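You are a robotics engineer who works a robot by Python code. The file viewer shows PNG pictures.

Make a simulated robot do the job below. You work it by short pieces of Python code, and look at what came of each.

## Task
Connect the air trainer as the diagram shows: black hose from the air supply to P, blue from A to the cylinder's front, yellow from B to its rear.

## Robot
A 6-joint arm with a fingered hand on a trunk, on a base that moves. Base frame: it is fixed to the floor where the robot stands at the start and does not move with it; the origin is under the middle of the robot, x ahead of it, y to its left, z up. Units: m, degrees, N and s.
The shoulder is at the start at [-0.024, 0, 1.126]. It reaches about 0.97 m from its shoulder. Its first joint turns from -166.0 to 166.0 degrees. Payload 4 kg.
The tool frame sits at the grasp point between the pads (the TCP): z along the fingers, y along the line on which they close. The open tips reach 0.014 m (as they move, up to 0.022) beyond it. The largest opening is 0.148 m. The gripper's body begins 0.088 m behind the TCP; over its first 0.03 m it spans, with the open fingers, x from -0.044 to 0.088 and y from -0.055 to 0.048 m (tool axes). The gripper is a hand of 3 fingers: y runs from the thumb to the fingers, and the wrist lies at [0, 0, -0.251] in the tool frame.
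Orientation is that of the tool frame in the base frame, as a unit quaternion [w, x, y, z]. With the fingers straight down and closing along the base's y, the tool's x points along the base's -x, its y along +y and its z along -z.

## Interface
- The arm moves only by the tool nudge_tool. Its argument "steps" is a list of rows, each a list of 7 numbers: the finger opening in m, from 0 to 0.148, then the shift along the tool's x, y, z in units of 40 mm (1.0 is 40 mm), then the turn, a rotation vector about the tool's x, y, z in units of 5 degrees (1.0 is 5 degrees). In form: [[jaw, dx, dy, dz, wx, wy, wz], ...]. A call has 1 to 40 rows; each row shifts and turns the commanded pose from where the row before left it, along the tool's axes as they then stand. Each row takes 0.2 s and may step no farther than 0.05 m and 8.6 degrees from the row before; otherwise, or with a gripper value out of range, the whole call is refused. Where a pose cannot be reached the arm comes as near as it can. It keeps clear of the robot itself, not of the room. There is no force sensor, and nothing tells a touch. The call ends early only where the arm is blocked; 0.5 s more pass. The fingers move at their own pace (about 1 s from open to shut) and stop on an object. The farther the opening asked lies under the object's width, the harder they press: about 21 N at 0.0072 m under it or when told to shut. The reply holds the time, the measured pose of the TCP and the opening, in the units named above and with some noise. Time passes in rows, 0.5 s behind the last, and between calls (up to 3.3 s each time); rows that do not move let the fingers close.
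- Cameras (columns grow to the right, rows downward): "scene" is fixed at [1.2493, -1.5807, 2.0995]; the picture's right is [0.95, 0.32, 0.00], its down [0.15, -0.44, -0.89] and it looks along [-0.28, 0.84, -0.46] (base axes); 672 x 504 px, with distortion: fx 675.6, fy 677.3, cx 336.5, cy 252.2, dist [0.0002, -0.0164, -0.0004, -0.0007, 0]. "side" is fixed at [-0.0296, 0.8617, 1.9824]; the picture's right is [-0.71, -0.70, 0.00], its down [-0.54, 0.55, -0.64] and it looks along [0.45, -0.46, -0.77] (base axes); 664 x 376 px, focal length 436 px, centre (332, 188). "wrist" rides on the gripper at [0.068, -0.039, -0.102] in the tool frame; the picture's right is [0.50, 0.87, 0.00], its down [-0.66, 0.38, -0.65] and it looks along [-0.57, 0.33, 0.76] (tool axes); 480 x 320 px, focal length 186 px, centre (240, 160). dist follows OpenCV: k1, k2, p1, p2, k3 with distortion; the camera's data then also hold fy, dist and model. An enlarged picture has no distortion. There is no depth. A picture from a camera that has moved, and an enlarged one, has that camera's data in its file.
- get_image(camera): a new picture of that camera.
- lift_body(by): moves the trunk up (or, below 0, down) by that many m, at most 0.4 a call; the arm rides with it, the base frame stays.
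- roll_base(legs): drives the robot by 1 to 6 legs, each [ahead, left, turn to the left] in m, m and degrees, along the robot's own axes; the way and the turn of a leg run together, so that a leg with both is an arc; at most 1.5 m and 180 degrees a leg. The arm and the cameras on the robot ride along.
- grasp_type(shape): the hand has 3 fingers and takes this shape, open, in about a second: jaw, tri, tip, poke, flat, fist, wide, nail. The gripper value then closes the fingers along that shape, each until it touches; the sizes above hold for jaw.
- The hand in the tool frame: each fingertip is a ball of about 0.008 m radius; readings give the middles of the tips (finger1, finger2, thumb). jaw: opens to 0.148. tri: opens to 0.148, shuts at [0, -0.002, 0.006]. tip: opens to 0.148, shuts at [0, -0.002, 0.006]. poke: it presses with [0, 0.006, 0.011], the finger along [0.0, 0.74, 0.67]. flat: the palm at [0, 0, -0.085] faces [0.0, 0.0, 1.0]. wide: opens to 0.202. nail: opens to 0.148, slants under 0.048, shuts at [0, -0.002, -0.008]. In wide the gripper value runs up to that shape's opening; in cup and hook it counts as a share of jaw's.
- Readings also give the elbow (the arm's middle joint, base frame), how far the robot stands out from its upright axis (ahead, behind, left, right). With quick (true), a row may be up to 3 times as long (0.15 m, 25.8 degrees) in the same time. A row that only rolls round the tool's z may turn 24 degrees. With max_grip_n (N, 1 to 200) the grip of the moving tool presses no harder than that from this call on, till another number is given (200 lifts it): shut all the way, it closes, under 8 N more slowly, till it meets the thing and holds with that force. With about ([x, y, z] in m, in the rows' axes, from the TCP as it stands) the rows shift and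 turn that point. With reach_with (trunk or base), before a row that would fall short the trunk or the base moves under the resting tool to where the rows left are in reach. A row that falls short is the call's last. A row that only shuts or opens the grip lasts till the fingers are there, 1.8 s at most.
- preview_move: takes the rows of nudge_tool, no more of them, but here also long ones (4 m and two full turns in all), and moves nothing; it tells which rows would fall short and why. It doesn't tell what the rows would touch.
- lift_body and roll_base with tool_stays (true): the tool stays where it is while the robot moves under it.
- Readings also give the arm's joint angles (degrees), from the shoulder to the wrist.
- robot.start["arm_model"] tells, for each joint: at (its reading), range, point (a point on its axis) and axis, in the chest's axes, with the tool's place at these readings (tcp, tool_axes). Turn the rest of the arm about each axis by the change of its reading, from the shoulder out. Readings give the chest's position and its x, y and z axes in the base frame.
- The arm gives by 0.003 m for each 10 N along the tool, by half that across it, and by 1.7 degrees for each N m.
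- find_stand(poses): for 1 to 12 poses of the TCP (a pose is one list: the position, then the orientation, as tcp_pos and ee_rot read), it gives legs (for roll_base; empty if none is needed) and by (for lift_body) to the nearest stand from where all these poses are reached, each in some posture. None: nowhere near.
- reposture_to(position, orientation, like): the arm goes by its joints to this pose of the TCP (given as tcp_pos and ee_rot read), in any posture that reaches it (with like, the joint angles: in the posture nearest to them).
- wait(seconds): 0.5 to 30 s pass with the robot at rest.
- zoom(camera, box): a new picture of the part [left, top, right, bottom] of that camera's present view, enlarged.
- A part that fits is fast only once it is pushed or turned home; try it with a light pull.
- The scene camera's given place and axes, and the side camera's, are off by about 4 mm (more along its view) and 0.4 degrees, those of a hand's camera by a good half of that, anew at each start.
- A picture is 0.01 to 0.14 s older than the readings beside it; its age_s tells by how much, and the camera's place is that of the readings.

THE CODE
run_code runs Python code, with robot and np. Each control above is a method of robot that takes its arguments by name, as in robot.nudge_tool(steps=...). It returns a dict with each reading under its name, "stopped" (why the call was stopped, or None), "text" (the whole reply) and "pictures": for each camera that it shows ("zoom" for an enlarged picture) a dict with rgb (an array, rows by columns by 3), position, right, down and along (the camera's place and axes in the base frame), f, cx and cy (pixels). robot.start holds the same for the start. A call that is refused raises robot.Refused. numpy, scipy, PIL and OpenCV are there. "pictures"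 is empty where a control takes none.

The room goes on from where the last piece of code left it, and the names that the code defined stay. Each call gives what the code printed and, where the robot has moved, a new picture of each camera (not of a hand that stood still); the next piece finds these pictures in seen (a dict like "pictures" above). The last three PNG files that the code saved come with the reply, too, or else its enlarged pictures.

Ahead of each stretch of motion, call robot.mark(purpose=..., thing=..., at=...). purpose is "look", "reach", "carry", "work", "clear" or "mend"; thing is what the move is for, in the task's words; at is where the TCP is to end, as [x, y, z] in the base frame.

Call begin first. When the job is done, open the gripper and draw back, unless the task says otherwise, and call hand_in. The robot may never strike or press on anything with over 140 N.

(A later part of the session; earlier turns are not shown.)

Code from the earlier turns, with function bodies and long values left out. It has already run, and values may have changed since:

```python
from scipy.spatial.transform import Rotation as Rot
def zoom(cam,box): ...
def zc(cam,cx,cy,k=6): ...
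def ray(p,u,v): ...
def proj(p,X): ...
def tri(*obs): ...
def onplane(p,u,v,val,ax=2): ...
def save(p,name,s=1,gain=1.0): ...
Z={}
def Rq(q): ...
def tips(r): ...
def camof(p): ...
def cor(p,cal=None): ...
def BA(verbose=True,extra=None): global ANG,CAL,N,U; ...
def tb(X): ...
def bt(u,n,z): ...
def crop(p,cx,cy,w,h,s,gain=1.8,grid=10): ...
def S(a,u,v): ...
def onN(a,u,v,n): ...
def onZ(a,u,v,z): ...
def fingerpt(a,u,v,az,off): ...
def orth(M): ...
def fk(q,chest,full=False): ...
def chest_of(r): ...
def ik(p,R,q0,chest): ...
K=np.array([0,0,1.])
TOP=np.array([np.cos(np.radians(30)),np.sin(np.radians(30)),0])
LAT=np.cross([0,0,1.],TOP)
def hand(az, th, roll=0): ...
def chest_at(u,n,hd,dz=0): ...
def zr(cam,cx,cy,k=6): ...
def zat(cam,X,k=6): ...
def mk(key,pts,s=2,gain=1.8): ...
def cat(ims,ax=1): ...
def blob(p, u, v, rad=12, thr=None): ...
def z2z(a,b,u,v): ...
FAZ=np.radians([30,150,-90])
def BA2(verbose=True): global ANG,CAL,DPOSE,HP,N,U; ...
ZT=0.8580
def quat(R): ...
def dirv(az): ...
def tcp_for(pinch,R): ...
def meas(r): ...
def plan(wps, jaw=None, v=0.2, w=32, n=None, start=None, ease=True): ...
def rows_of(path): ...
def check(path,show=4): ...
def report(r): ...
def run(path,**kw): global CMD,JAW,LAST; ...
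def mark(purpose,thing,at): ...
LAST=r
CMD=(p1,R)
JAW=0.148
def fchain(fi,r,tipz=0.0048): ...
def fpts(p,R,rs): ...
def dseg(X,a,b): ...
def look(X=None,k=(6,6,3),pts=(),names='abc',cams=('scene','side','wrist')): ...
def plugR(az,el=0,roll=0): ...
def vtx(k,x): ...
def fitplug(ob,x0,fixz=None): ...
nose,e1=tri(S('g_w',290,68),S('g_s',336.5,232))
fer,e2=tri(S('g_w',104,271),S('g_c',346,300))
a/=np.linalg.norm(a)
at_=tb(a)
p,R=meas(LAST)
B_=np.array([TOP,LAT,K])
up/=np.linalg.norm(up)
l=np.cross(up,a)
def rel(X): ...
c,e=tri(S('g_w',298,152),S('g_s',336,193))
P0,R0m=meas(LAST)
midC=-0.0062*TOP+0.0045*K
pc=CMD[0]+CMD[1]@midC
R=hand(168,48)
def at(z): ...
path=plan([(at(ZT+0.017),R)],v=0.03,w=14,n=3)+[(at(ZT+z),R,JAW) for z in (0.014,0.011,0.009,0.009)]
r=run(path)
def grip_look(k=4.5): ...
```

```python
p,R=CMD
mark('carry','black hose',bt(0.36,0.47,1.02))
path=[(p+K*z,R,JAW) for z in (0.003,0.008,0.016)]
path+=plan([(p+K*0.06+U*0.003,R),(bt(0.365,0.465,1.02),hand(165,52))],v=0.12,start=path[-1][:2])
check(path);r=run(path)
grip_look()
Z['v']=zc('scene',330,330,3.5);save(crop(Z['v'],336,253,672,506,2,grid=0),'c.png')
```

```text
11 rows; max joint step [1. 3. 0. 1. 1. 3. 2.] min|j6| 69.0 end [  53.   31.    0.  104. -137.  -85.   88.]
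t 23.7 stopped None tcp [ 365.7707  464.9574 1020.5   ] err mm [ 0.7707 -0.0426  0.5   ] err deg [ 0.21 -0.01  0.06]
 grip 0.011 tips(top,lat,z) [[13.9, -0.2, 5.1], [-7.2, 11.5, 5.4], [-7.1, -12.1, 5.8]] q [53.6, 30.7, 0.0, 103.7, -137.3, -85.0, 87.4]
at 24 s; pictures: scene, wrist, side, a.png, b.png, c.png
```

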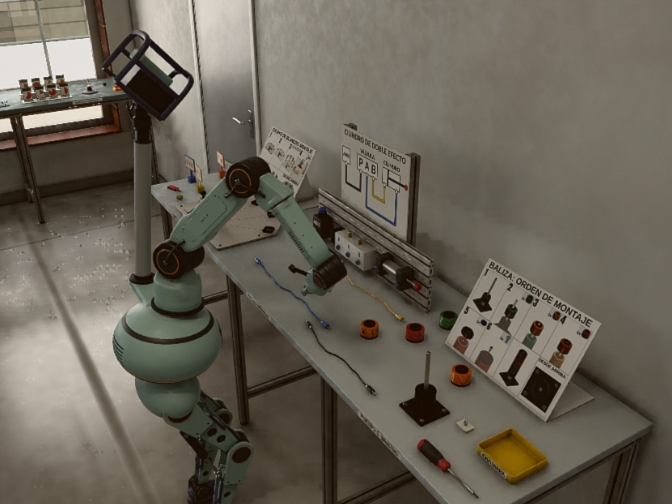

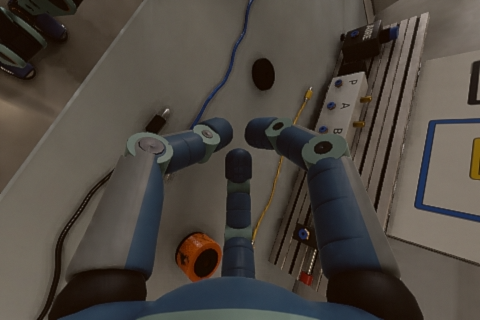

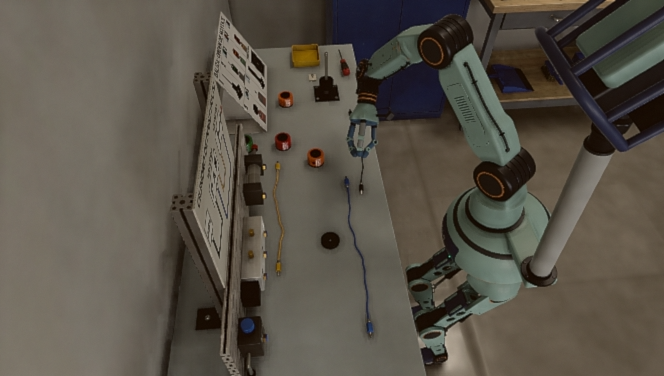

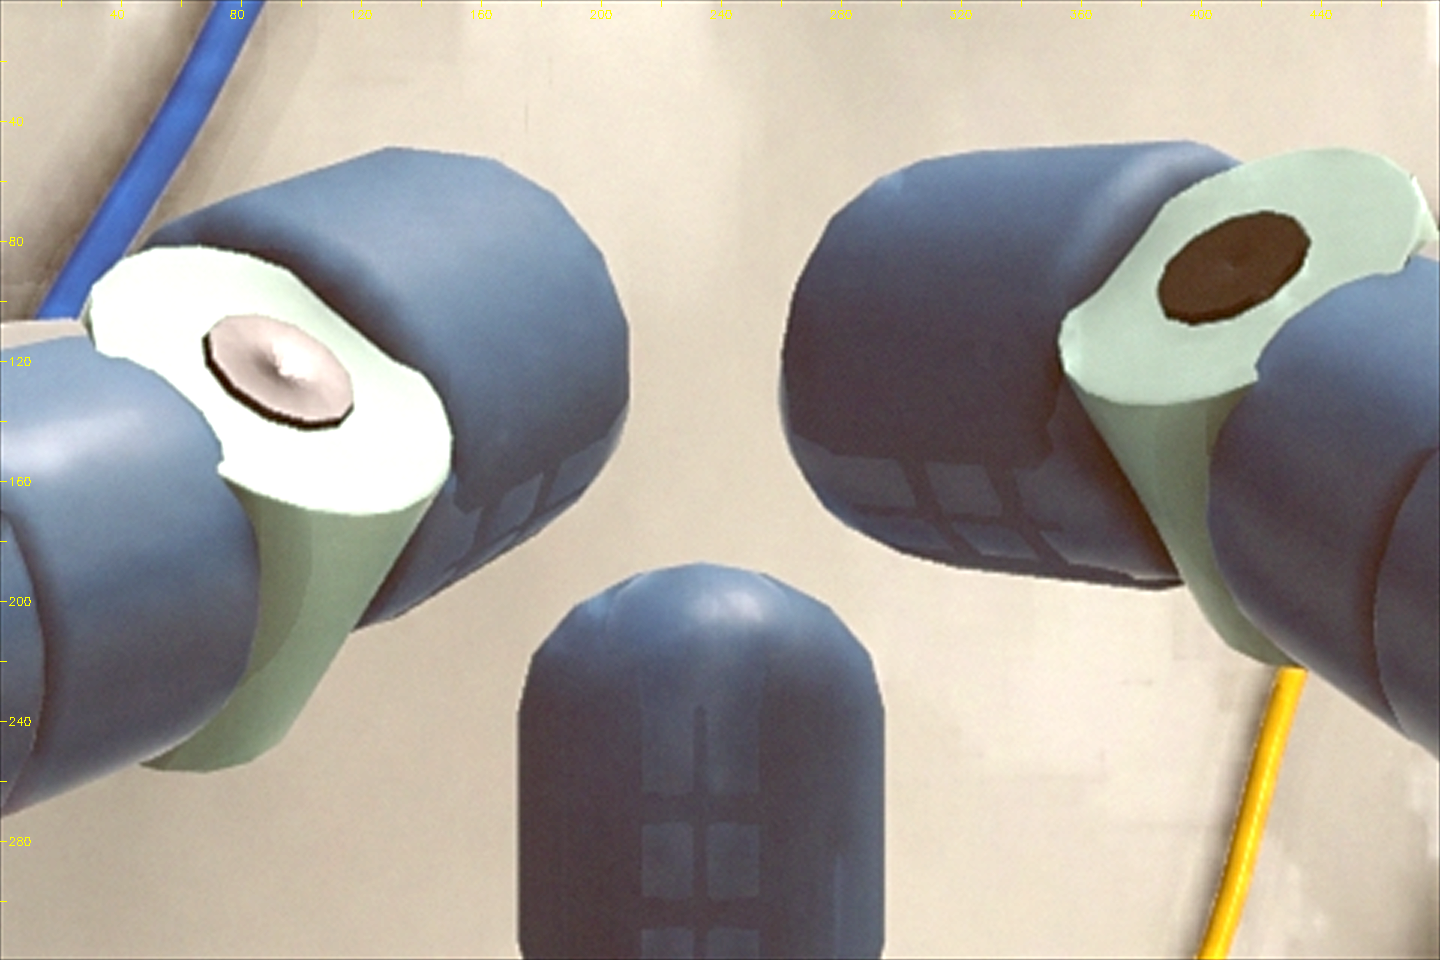

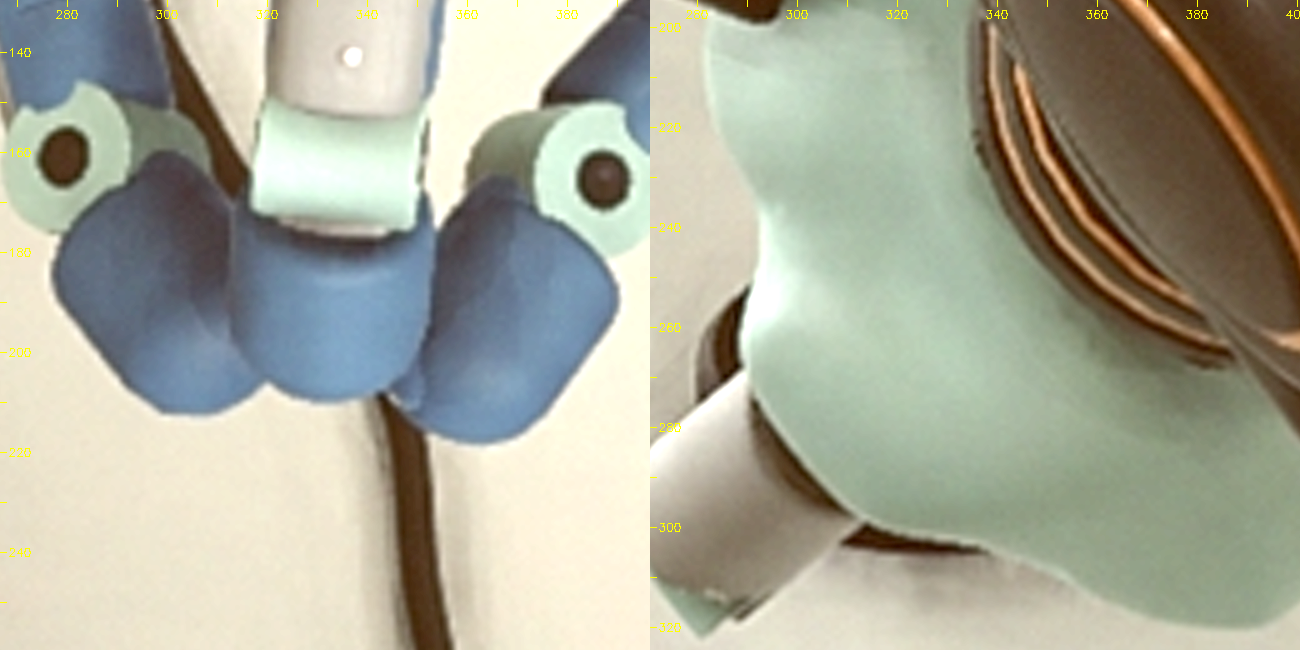

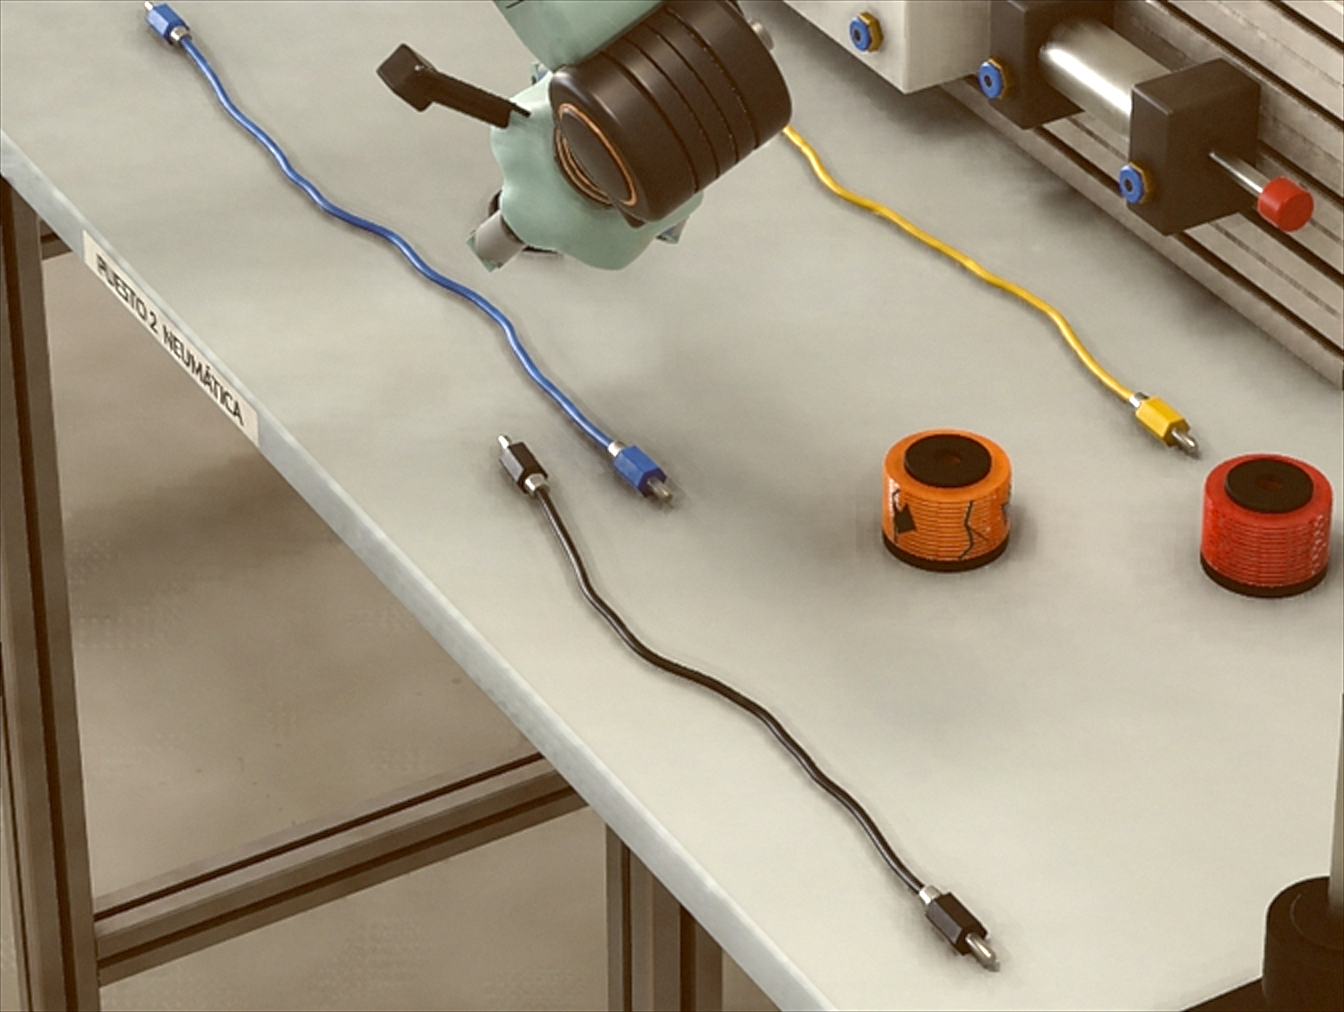

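```python
def plug_look(X,wk=6):
    Z['k_s']=zat('side',X);Z['k_c']=zat('scene',X);Z['k_w']=zat('wrist',X,wk)
    us=proj(cor(Z['k_s']),X);uc=proj(cor(Z['k_c']),X)
    save(cat([crop(Z['k_s'],int(us[0]),int(us[1]),100,120,7,gain=2.3),crop(Z['k_c'],int(uc[0]),int(uc[1]),100,120,7,gain=2.3)]),'a.png')
    save(crop(Z['k_w'],240,160,480,320,2,gain=2.5,grid=20),'b.png')
plug_look(bt(0.346,0.454,0.865))
```

```text
at 24 s; pictures: a.png, b.png
```

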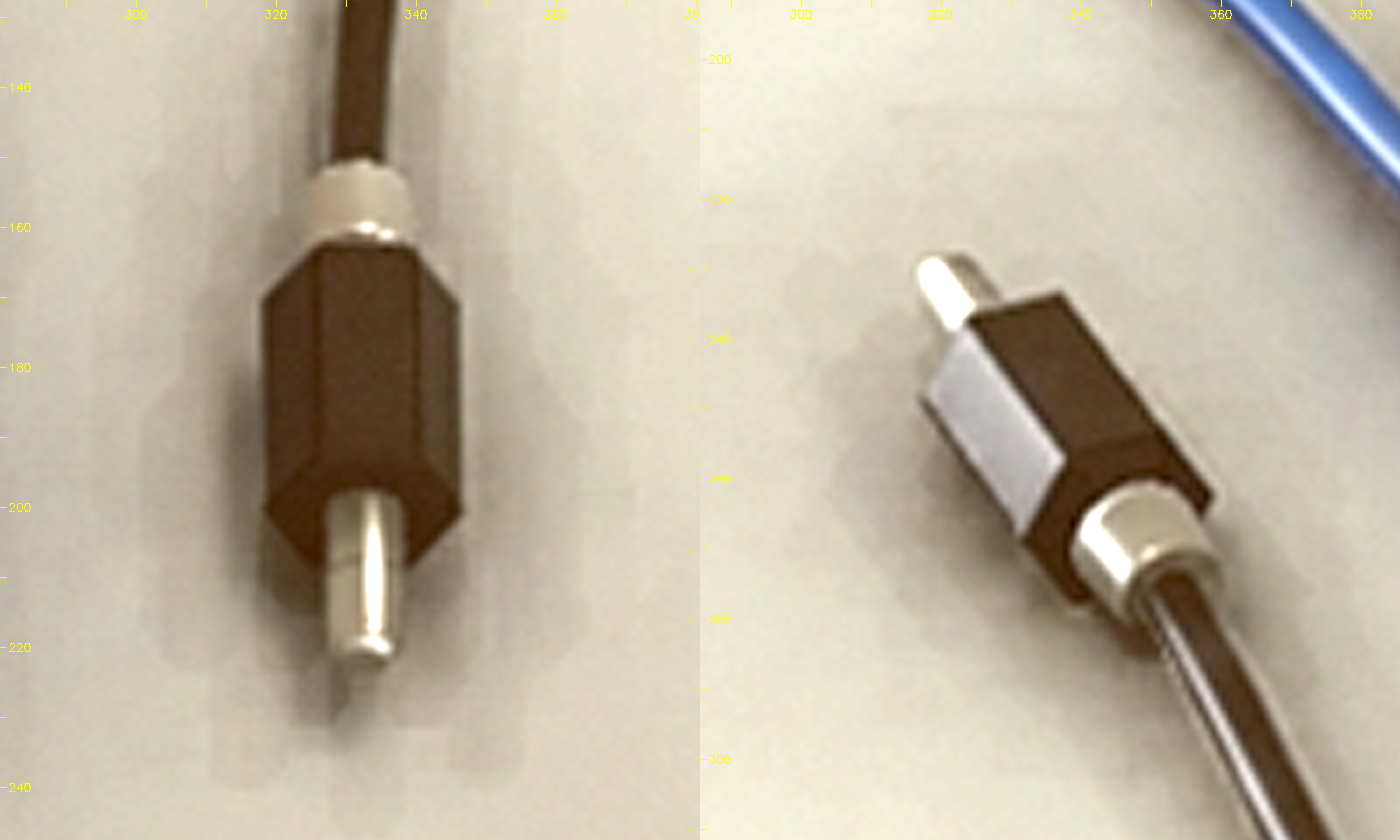

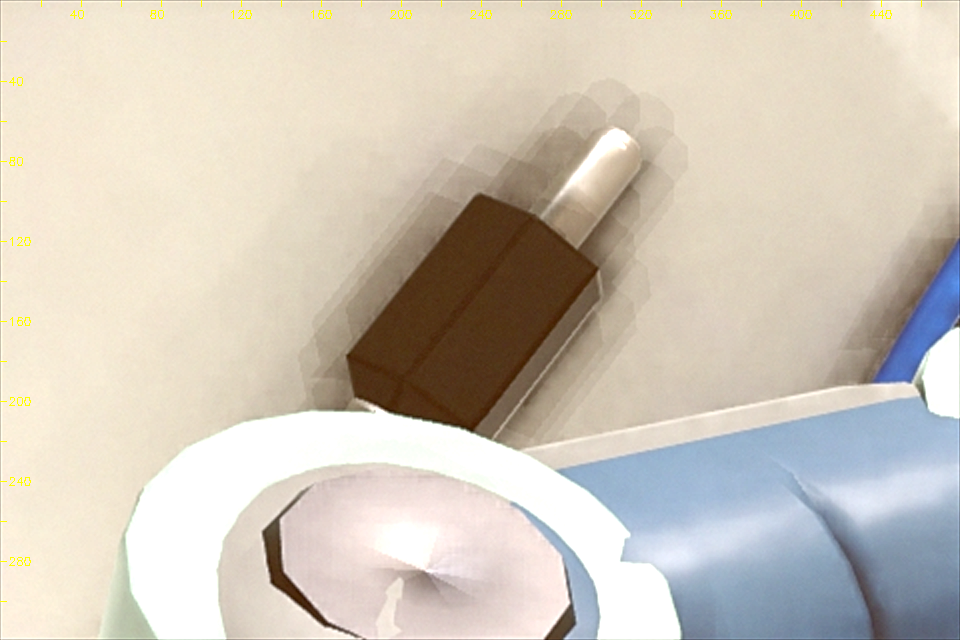

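```python
ob=[('k_s',vtx(3,0),318,200.5),('k_s',vtx(0,0),346.7,200.7),('k_s',vtx(3,-.022),318,170.5),('k_s',vtx(0,-.022),346,171),
('k_c',vtx(1,0),323.7,237.5),('k_c',vtx(2,0),337,233.3),('k_c',vtx(0,0),317.3,248.7),('k_c',vtx(0,-.022),331.7,268.5),('k_c',vtx(1,-.022),337.3,257.3),('k_c',vtx(3,-.022),358.8,262.3),
('k_w',vtx(0,0),239,96),('k_w',vtx(1,0),266,107),('k_w',vtx(2,0),299,134),('k_w',vtx(0,-.022),173,177),('k_w',vtx(1,-.022),200,189)]
x=fitplug(ob[:10],[0.336,0.455,0.865,178,0,0]);x2=fitplug(ob[10:],x,fixz=0.865)
def grasp_pose(x,back=0.016,th=55,daz=0,rO=0.0195,zr=0.0085):
    R=hand(x[3]+daz,th);c=bt(x[0],x[1],ZT+zr)-dirv(x[3])*back
    return c-R@(-0.5*rO*TOP+0.006*K),R
x[:2]=(x[:2]+x2[:2])/2
p,R=grasp_pose(x,back=0.0155,daz=-3)
mark('mend','black hose',p)
path=plan([(p+K*0.04,R),(p+K*0.010,R)],jaw=0.024,v=0.11,w=25)
path+=[(p+K*z,R,0.024) for z in (0.005,0.002,0)]
check(path);r=run(path)
print([tb(x) for x in tips(r)])
grip_look()
```

```text
fit [  0.3375   0.4551   0.8642 172.3651  -0.7808   0.5259] rms 0.52
fit [  0.3356   0.4557   0.865  172.4045   0.0785  -2.3133] rms 0.27
12 rows; max joint step [0. 2. 0. 1. 0. 1. 2.] min|j6| 76.0 end [  51.   48.    0.  102. -136.  -76.   75.]
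t 26.6 stopped None tcp [350.3849 454.209  878.5   ] err mm [-0.8129  0.7507  0.5718] err deg [-0.03  0.13 -0.18]
 grip 0.0236 tips(top,lat,z) [[19.8, 0.1, 5.6], [-8.7, 15.9, 6.3], [-8.1, -16.3, 5.2]] q [51.4, 48.4, 0.0, 102.3, -136.1, -76.4, 75.2]
[array([0.3348, 0.4573, 0.8915]), array([0.3532, 0.4698, 0.8677]), array([0.3477, 0.4381, 0.8689])]
at 27 s; pictures: scene, wrist, side, a.png, b.png
```

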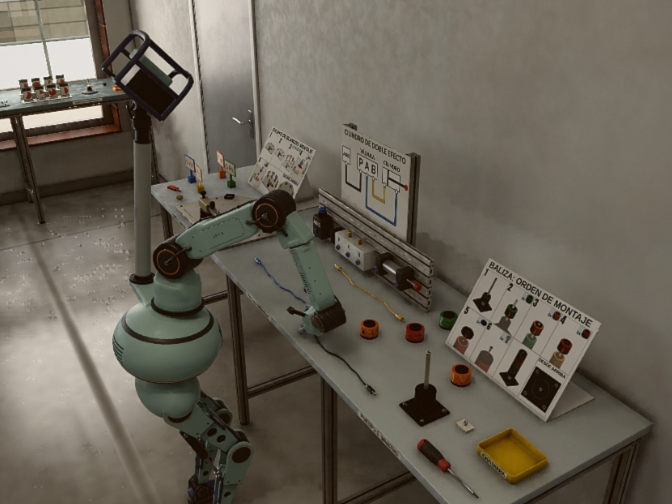

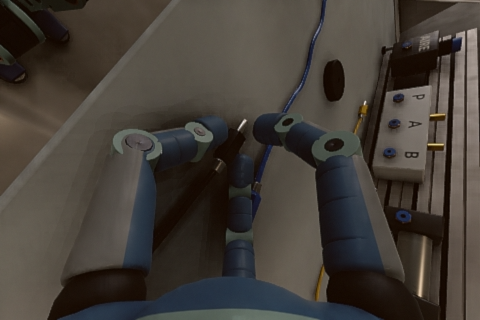

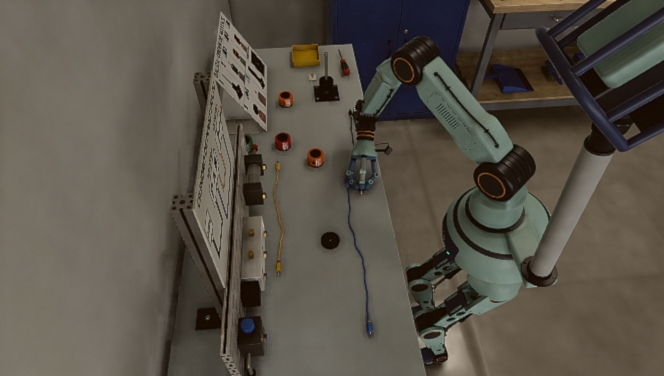

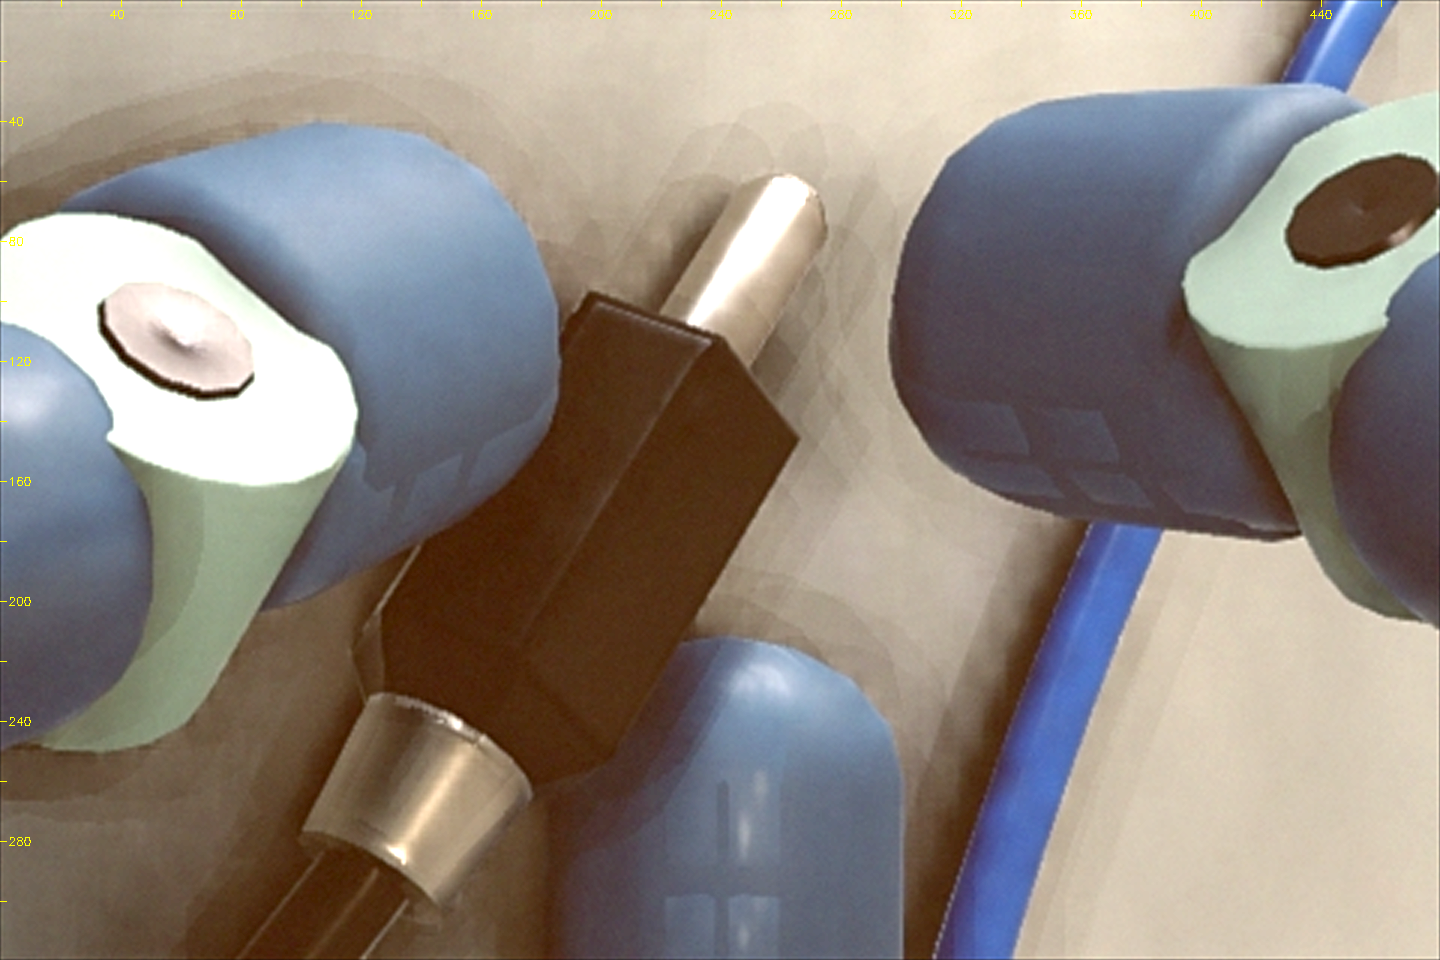

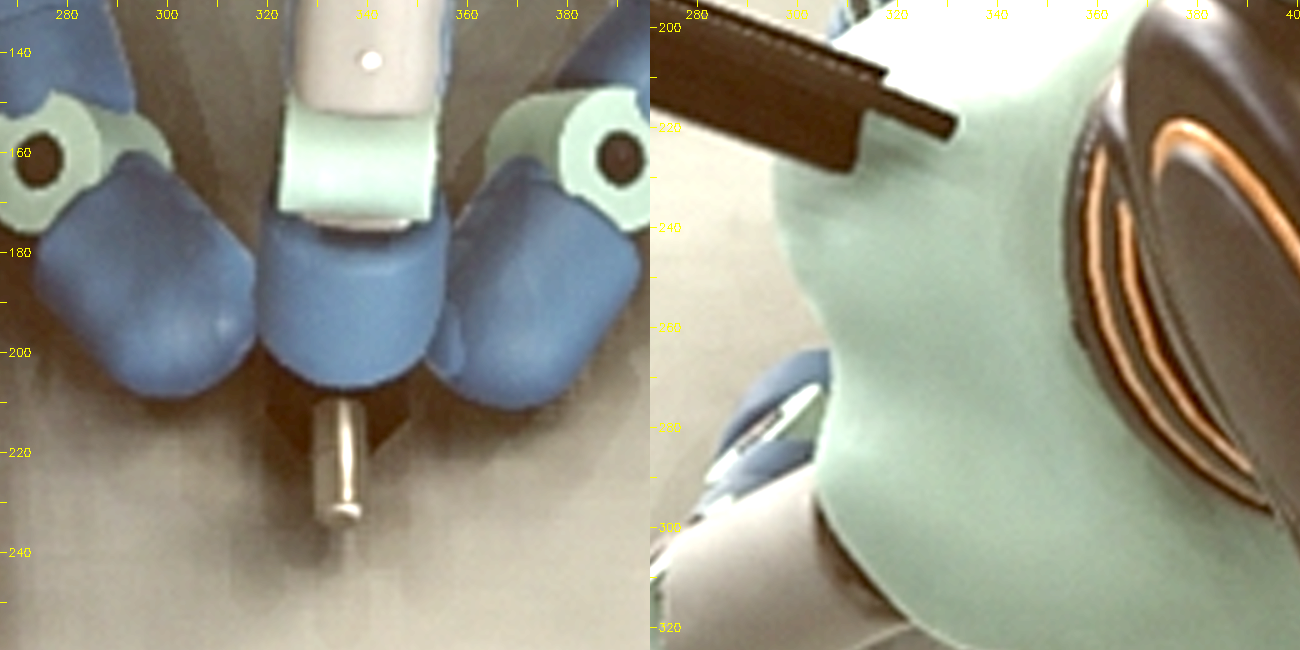

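```python
p,R=CMD
mark('mend','black hose',p-K*0.003)
r=run([(p-K*0.0015,R,0.0),(p-K*0.003,R,0.0)]+[(p-K*0.003,R,0.0)]*3,max_grip_n=14)
print([tb(x) for x in tips(r)])
grip_look()
```

```text
t 28.1 stopped None tcp [351.0381 453.5818 876.8   ] err mm [-0.1597  0.1236  1.8718] err deg [ 0.02  0.13 -0.08]
 grip 0.0131 tips(top,lat,z) [[6.1, -0.3, 5.2], [-2.1, 11.3, 4.5], [-6.6, -11.2, 3.7]] q [51.4, 48.7, 0.0, 102.0, -136.0, -76.4, 75.0]
[array([0.3434, 0.4548, 0.8788]), array([0.3507, 0.4651, 0.8725]), array([0.3497, 0.4424, 0.8693])]
at 28 s; pictures: scene, wrist, side, a.png, b.png
```

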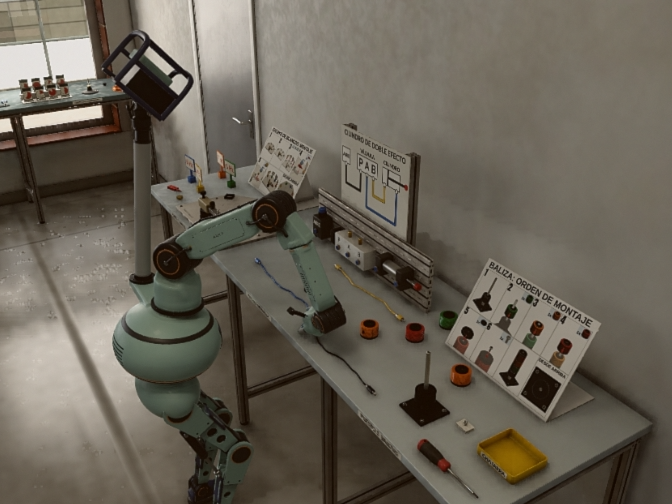

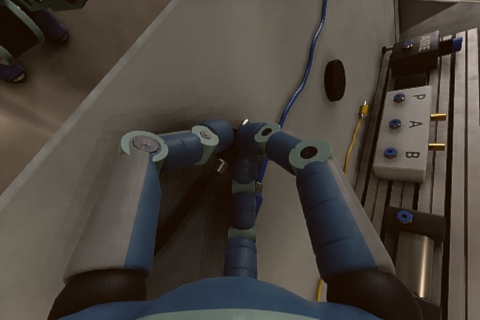

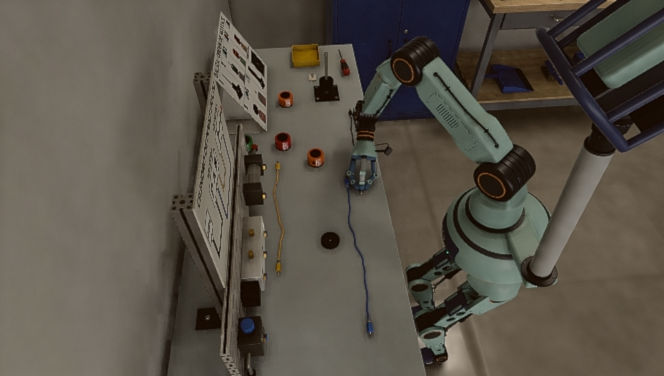

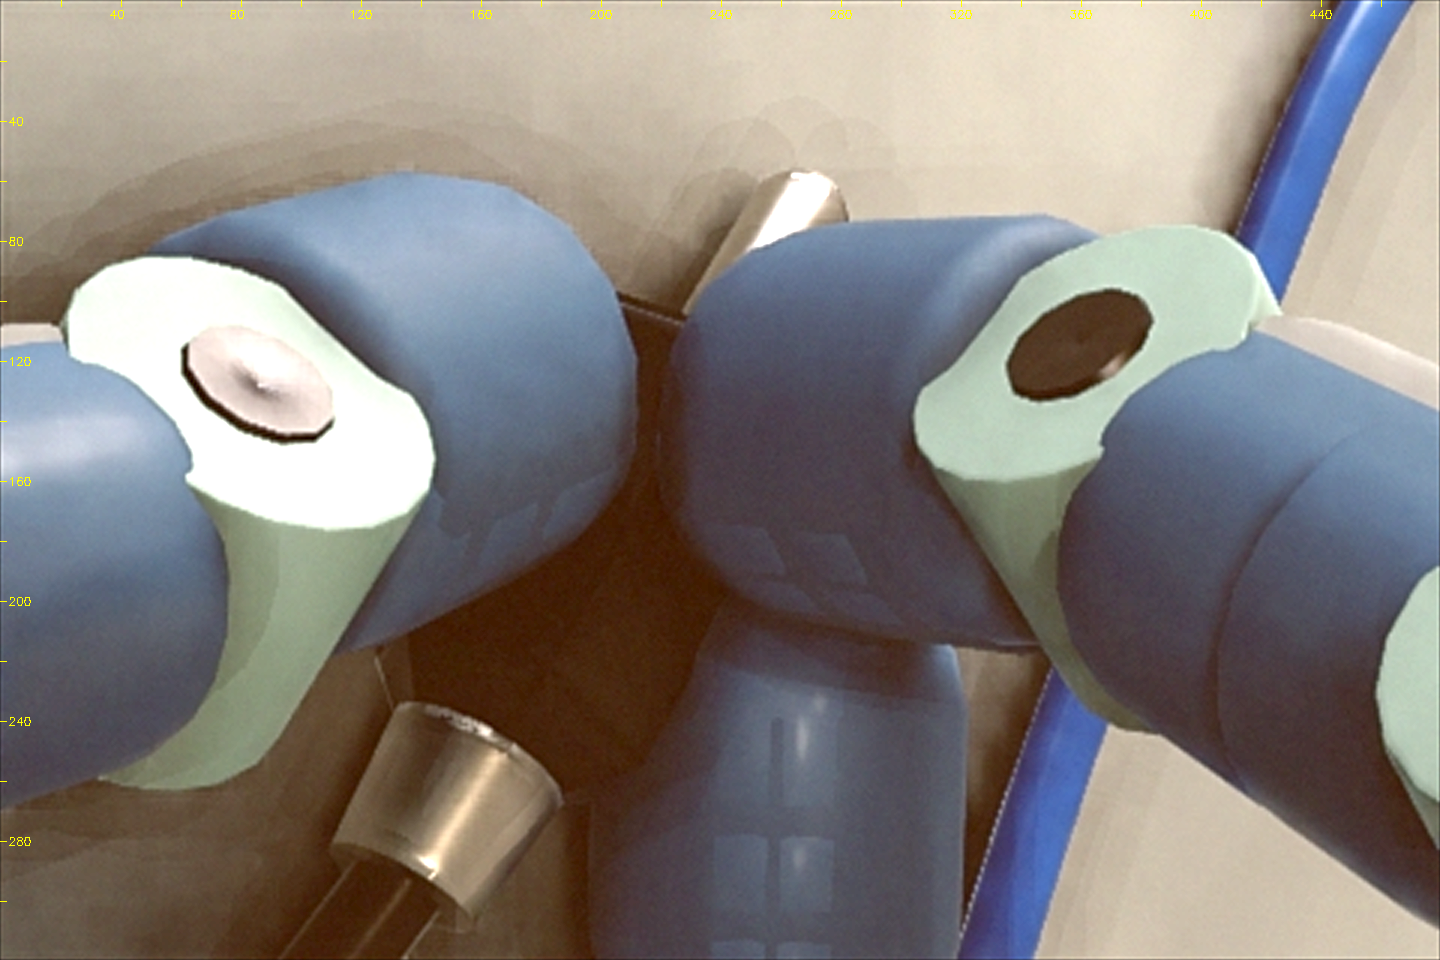

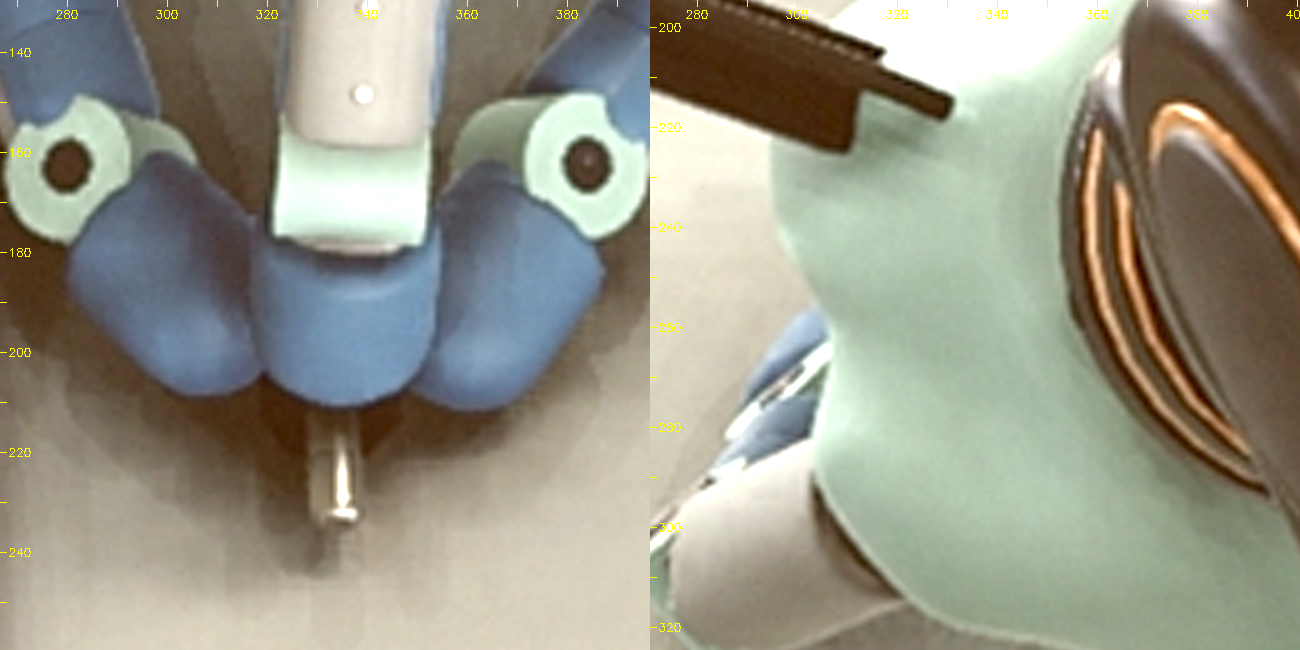

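```python
p,R=CMD
mark('carry','black hose',p+K*0.028)
r=run([(p+K*z,R,0.0) for z in (0.002,0.006,0.012,0.019,0.025,0.028)])
grip_look()
```

```text
t 29.6 stopped None tcp [351.0506 454.5037 903.3   ] err mm [-0.1472  1.0455  0.3718] err deg [ 0.07 -0.1  -0.23]
 grip 0.0137 tips(top,lat,z) [[2.2, 0.0, 3.3], [-4.4, 11.3, 3.3], [-5.1, -10.1, 3.2]] q [51.7, 45.2, 0.0, 103.2, -136.6, -77.9, 76.6]
at 30 s; pictures: scene, wrist, side, a.png, b.png
```

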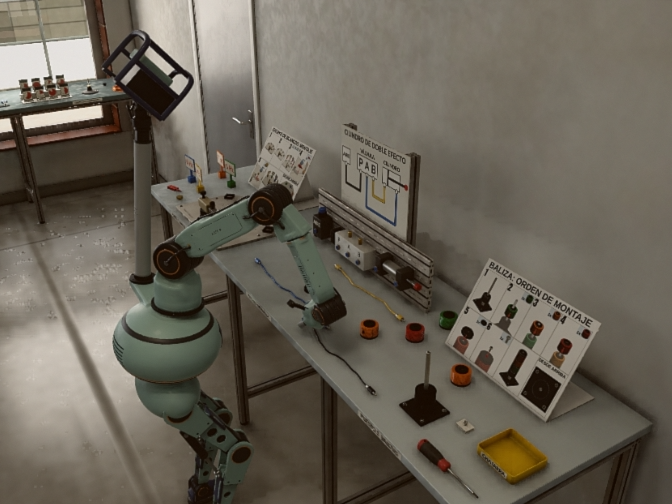

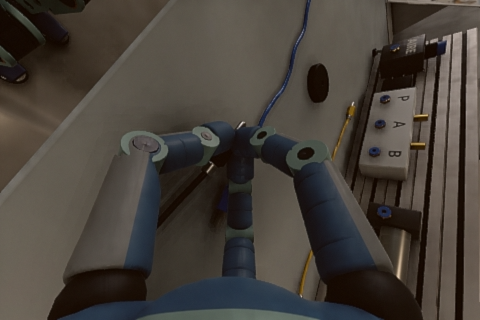

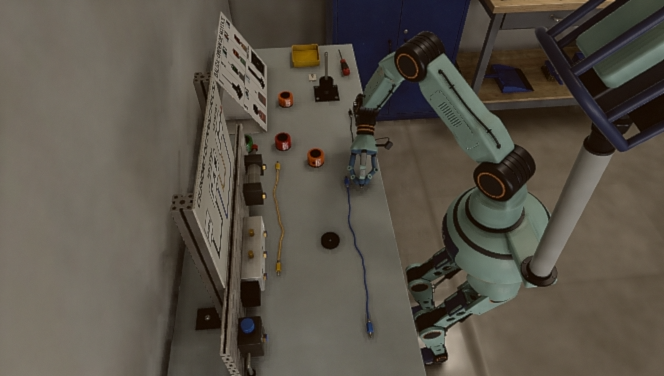

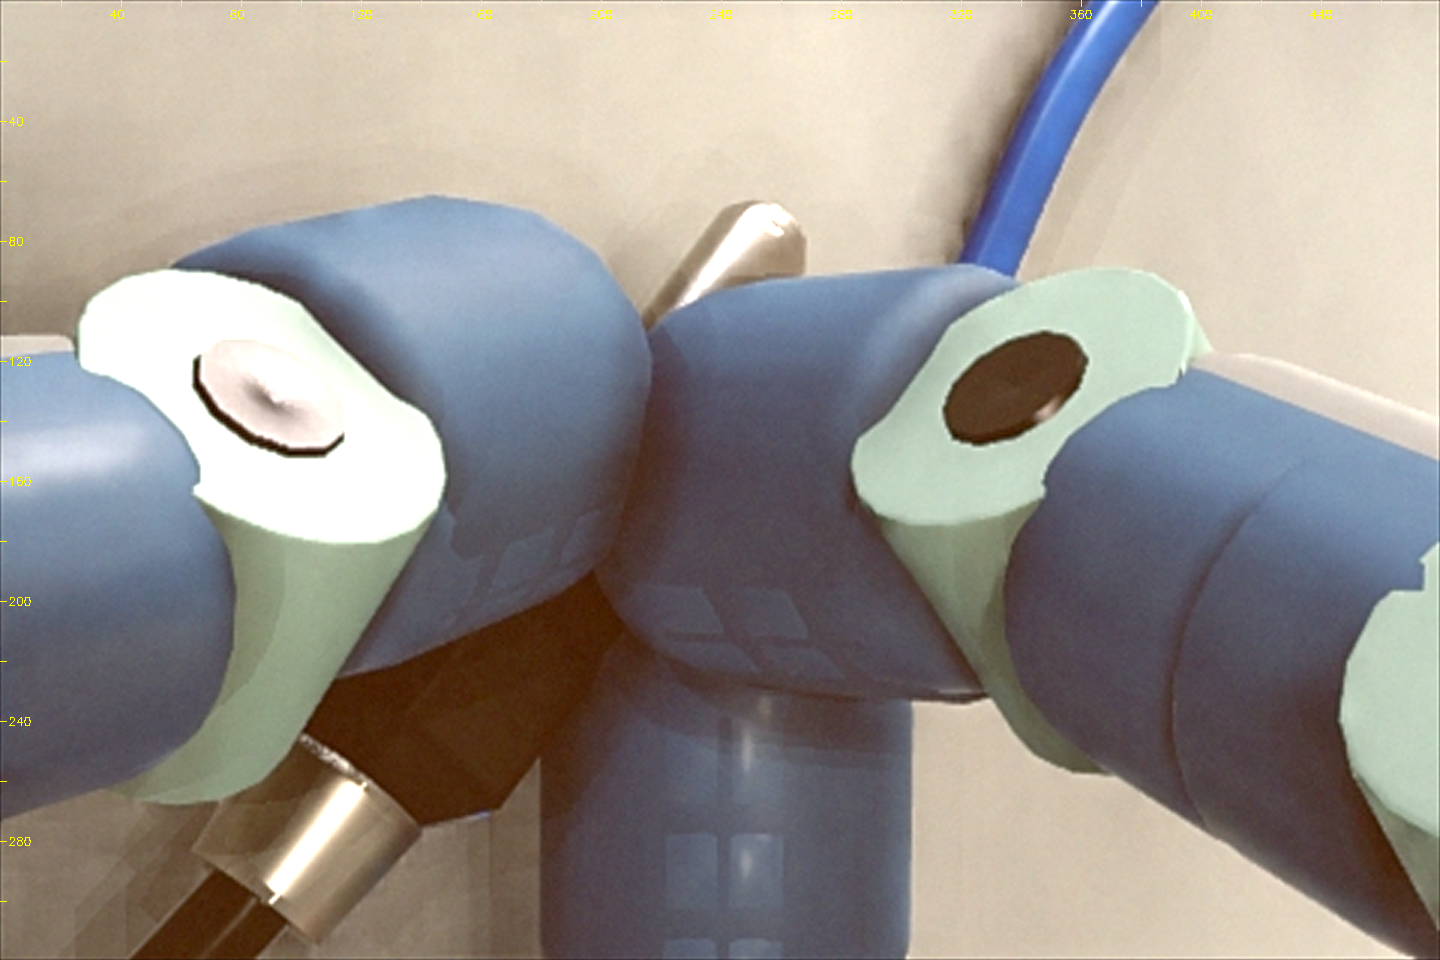

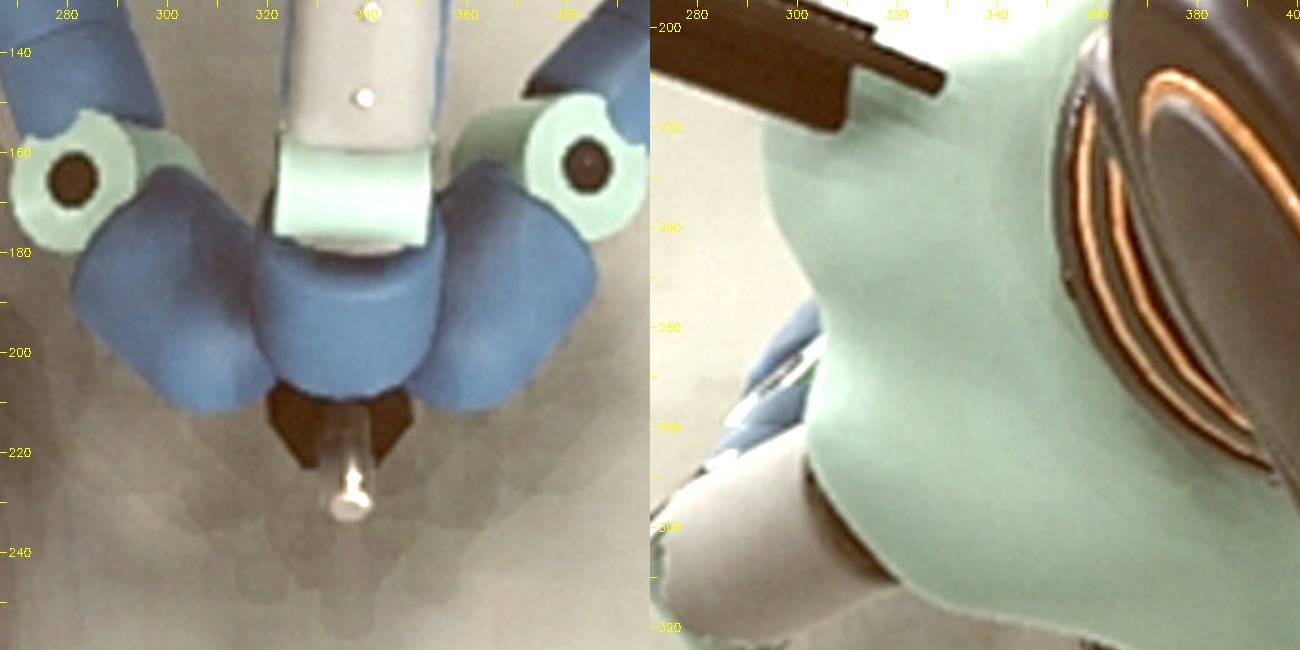

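```python
def inhand(nose,fer):
    a=nose-fer;L=np.linalg.norm(a);a=a/L;at_=tb(a)
    p,R=meas(LAST)
    print('len',round(L*1000,1),'az',np.degrees(np.arctan2(at_[1],at_[0])).round(1),'el',np.degrees(np.arcsin(a[2])).round(1),'nose',tb(nose)*1000)
    print('nose tool',B_@R.T@(nose-p)*1000,'axis',B_@R.T@a)
    up=K-a*(a@K);up/=np.linalg.norm(up);l=np.cross(up,a)
    for t_ in tips(LAST): d=t_-(nose-a*0.012);print('  tip rel hex front',np.array([d@a,d@l,d@up]).round(4)*1000)
nose,e1=tri(S('g_w',254,81),S('g_s',336,228.5));print(e1)
o_,d_=ray(*S('g_w',85,299))
# ferrule end lies 45 mm behind the nose centre
b=(o_-nose)@d_;c=(o_-nose)@(o_-nose)-0.045**2
for sg in(-1,1):
    t=-b+sg*np.sqrt(max(b*b-c,0));inhand(nose,o_+d_*t)
G0=Z['g_w']
r=robot.wait(seconds=2);LAST=r;report(r)
grip_look()
```

```text
[0.00015672862338778757, 0.00015672862338789197]
len 46.4 az 177.3 el 14.4 nose [326.4753 455.9394 892.7243]
nose tool [ 5.3783 -3.2361 26.0471] axis [ 0.7549 -0.1378  0.6412]
  tip rel hex front [-5.4 -0.3 15.3]
  tip rel hex front [-12.  -11.   11.4]
  tip rel hex front [-9.6 10.3 10.2]
len 46.4 az 177.3 el 14.4 nose [326.4753 455.9394 892.7243]
nose tool [ 5.3783 -3.2361 26.0471] axis [ 0.7549 -0.1378  0.6412]
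  tip rel hex front [-5.4 -0.3 15.3]
  tip rel hex front [-12.  -11.   11.4]
  tip rel hex front [-9.6 10.3 10.2]
t 31.6 stopped None tcp [351.0633 454.6446 903.1   ] err mm [-0.1345  1.1863  0.1718] err deg [ 0.07 -0.1  -0.23]
 grip 0.0133 tips(top,lat,z) [[2.2, 0.0, 3.3], [-4.4, 11.3, 3.3], [-5.1, -10.1, 3.2]] q [51.7, 45.3, 0.0, 103.1, -136.6, -78.0, 76.6]
at 32 s; pictures: scene, wrist, side, a.png, b.png
```

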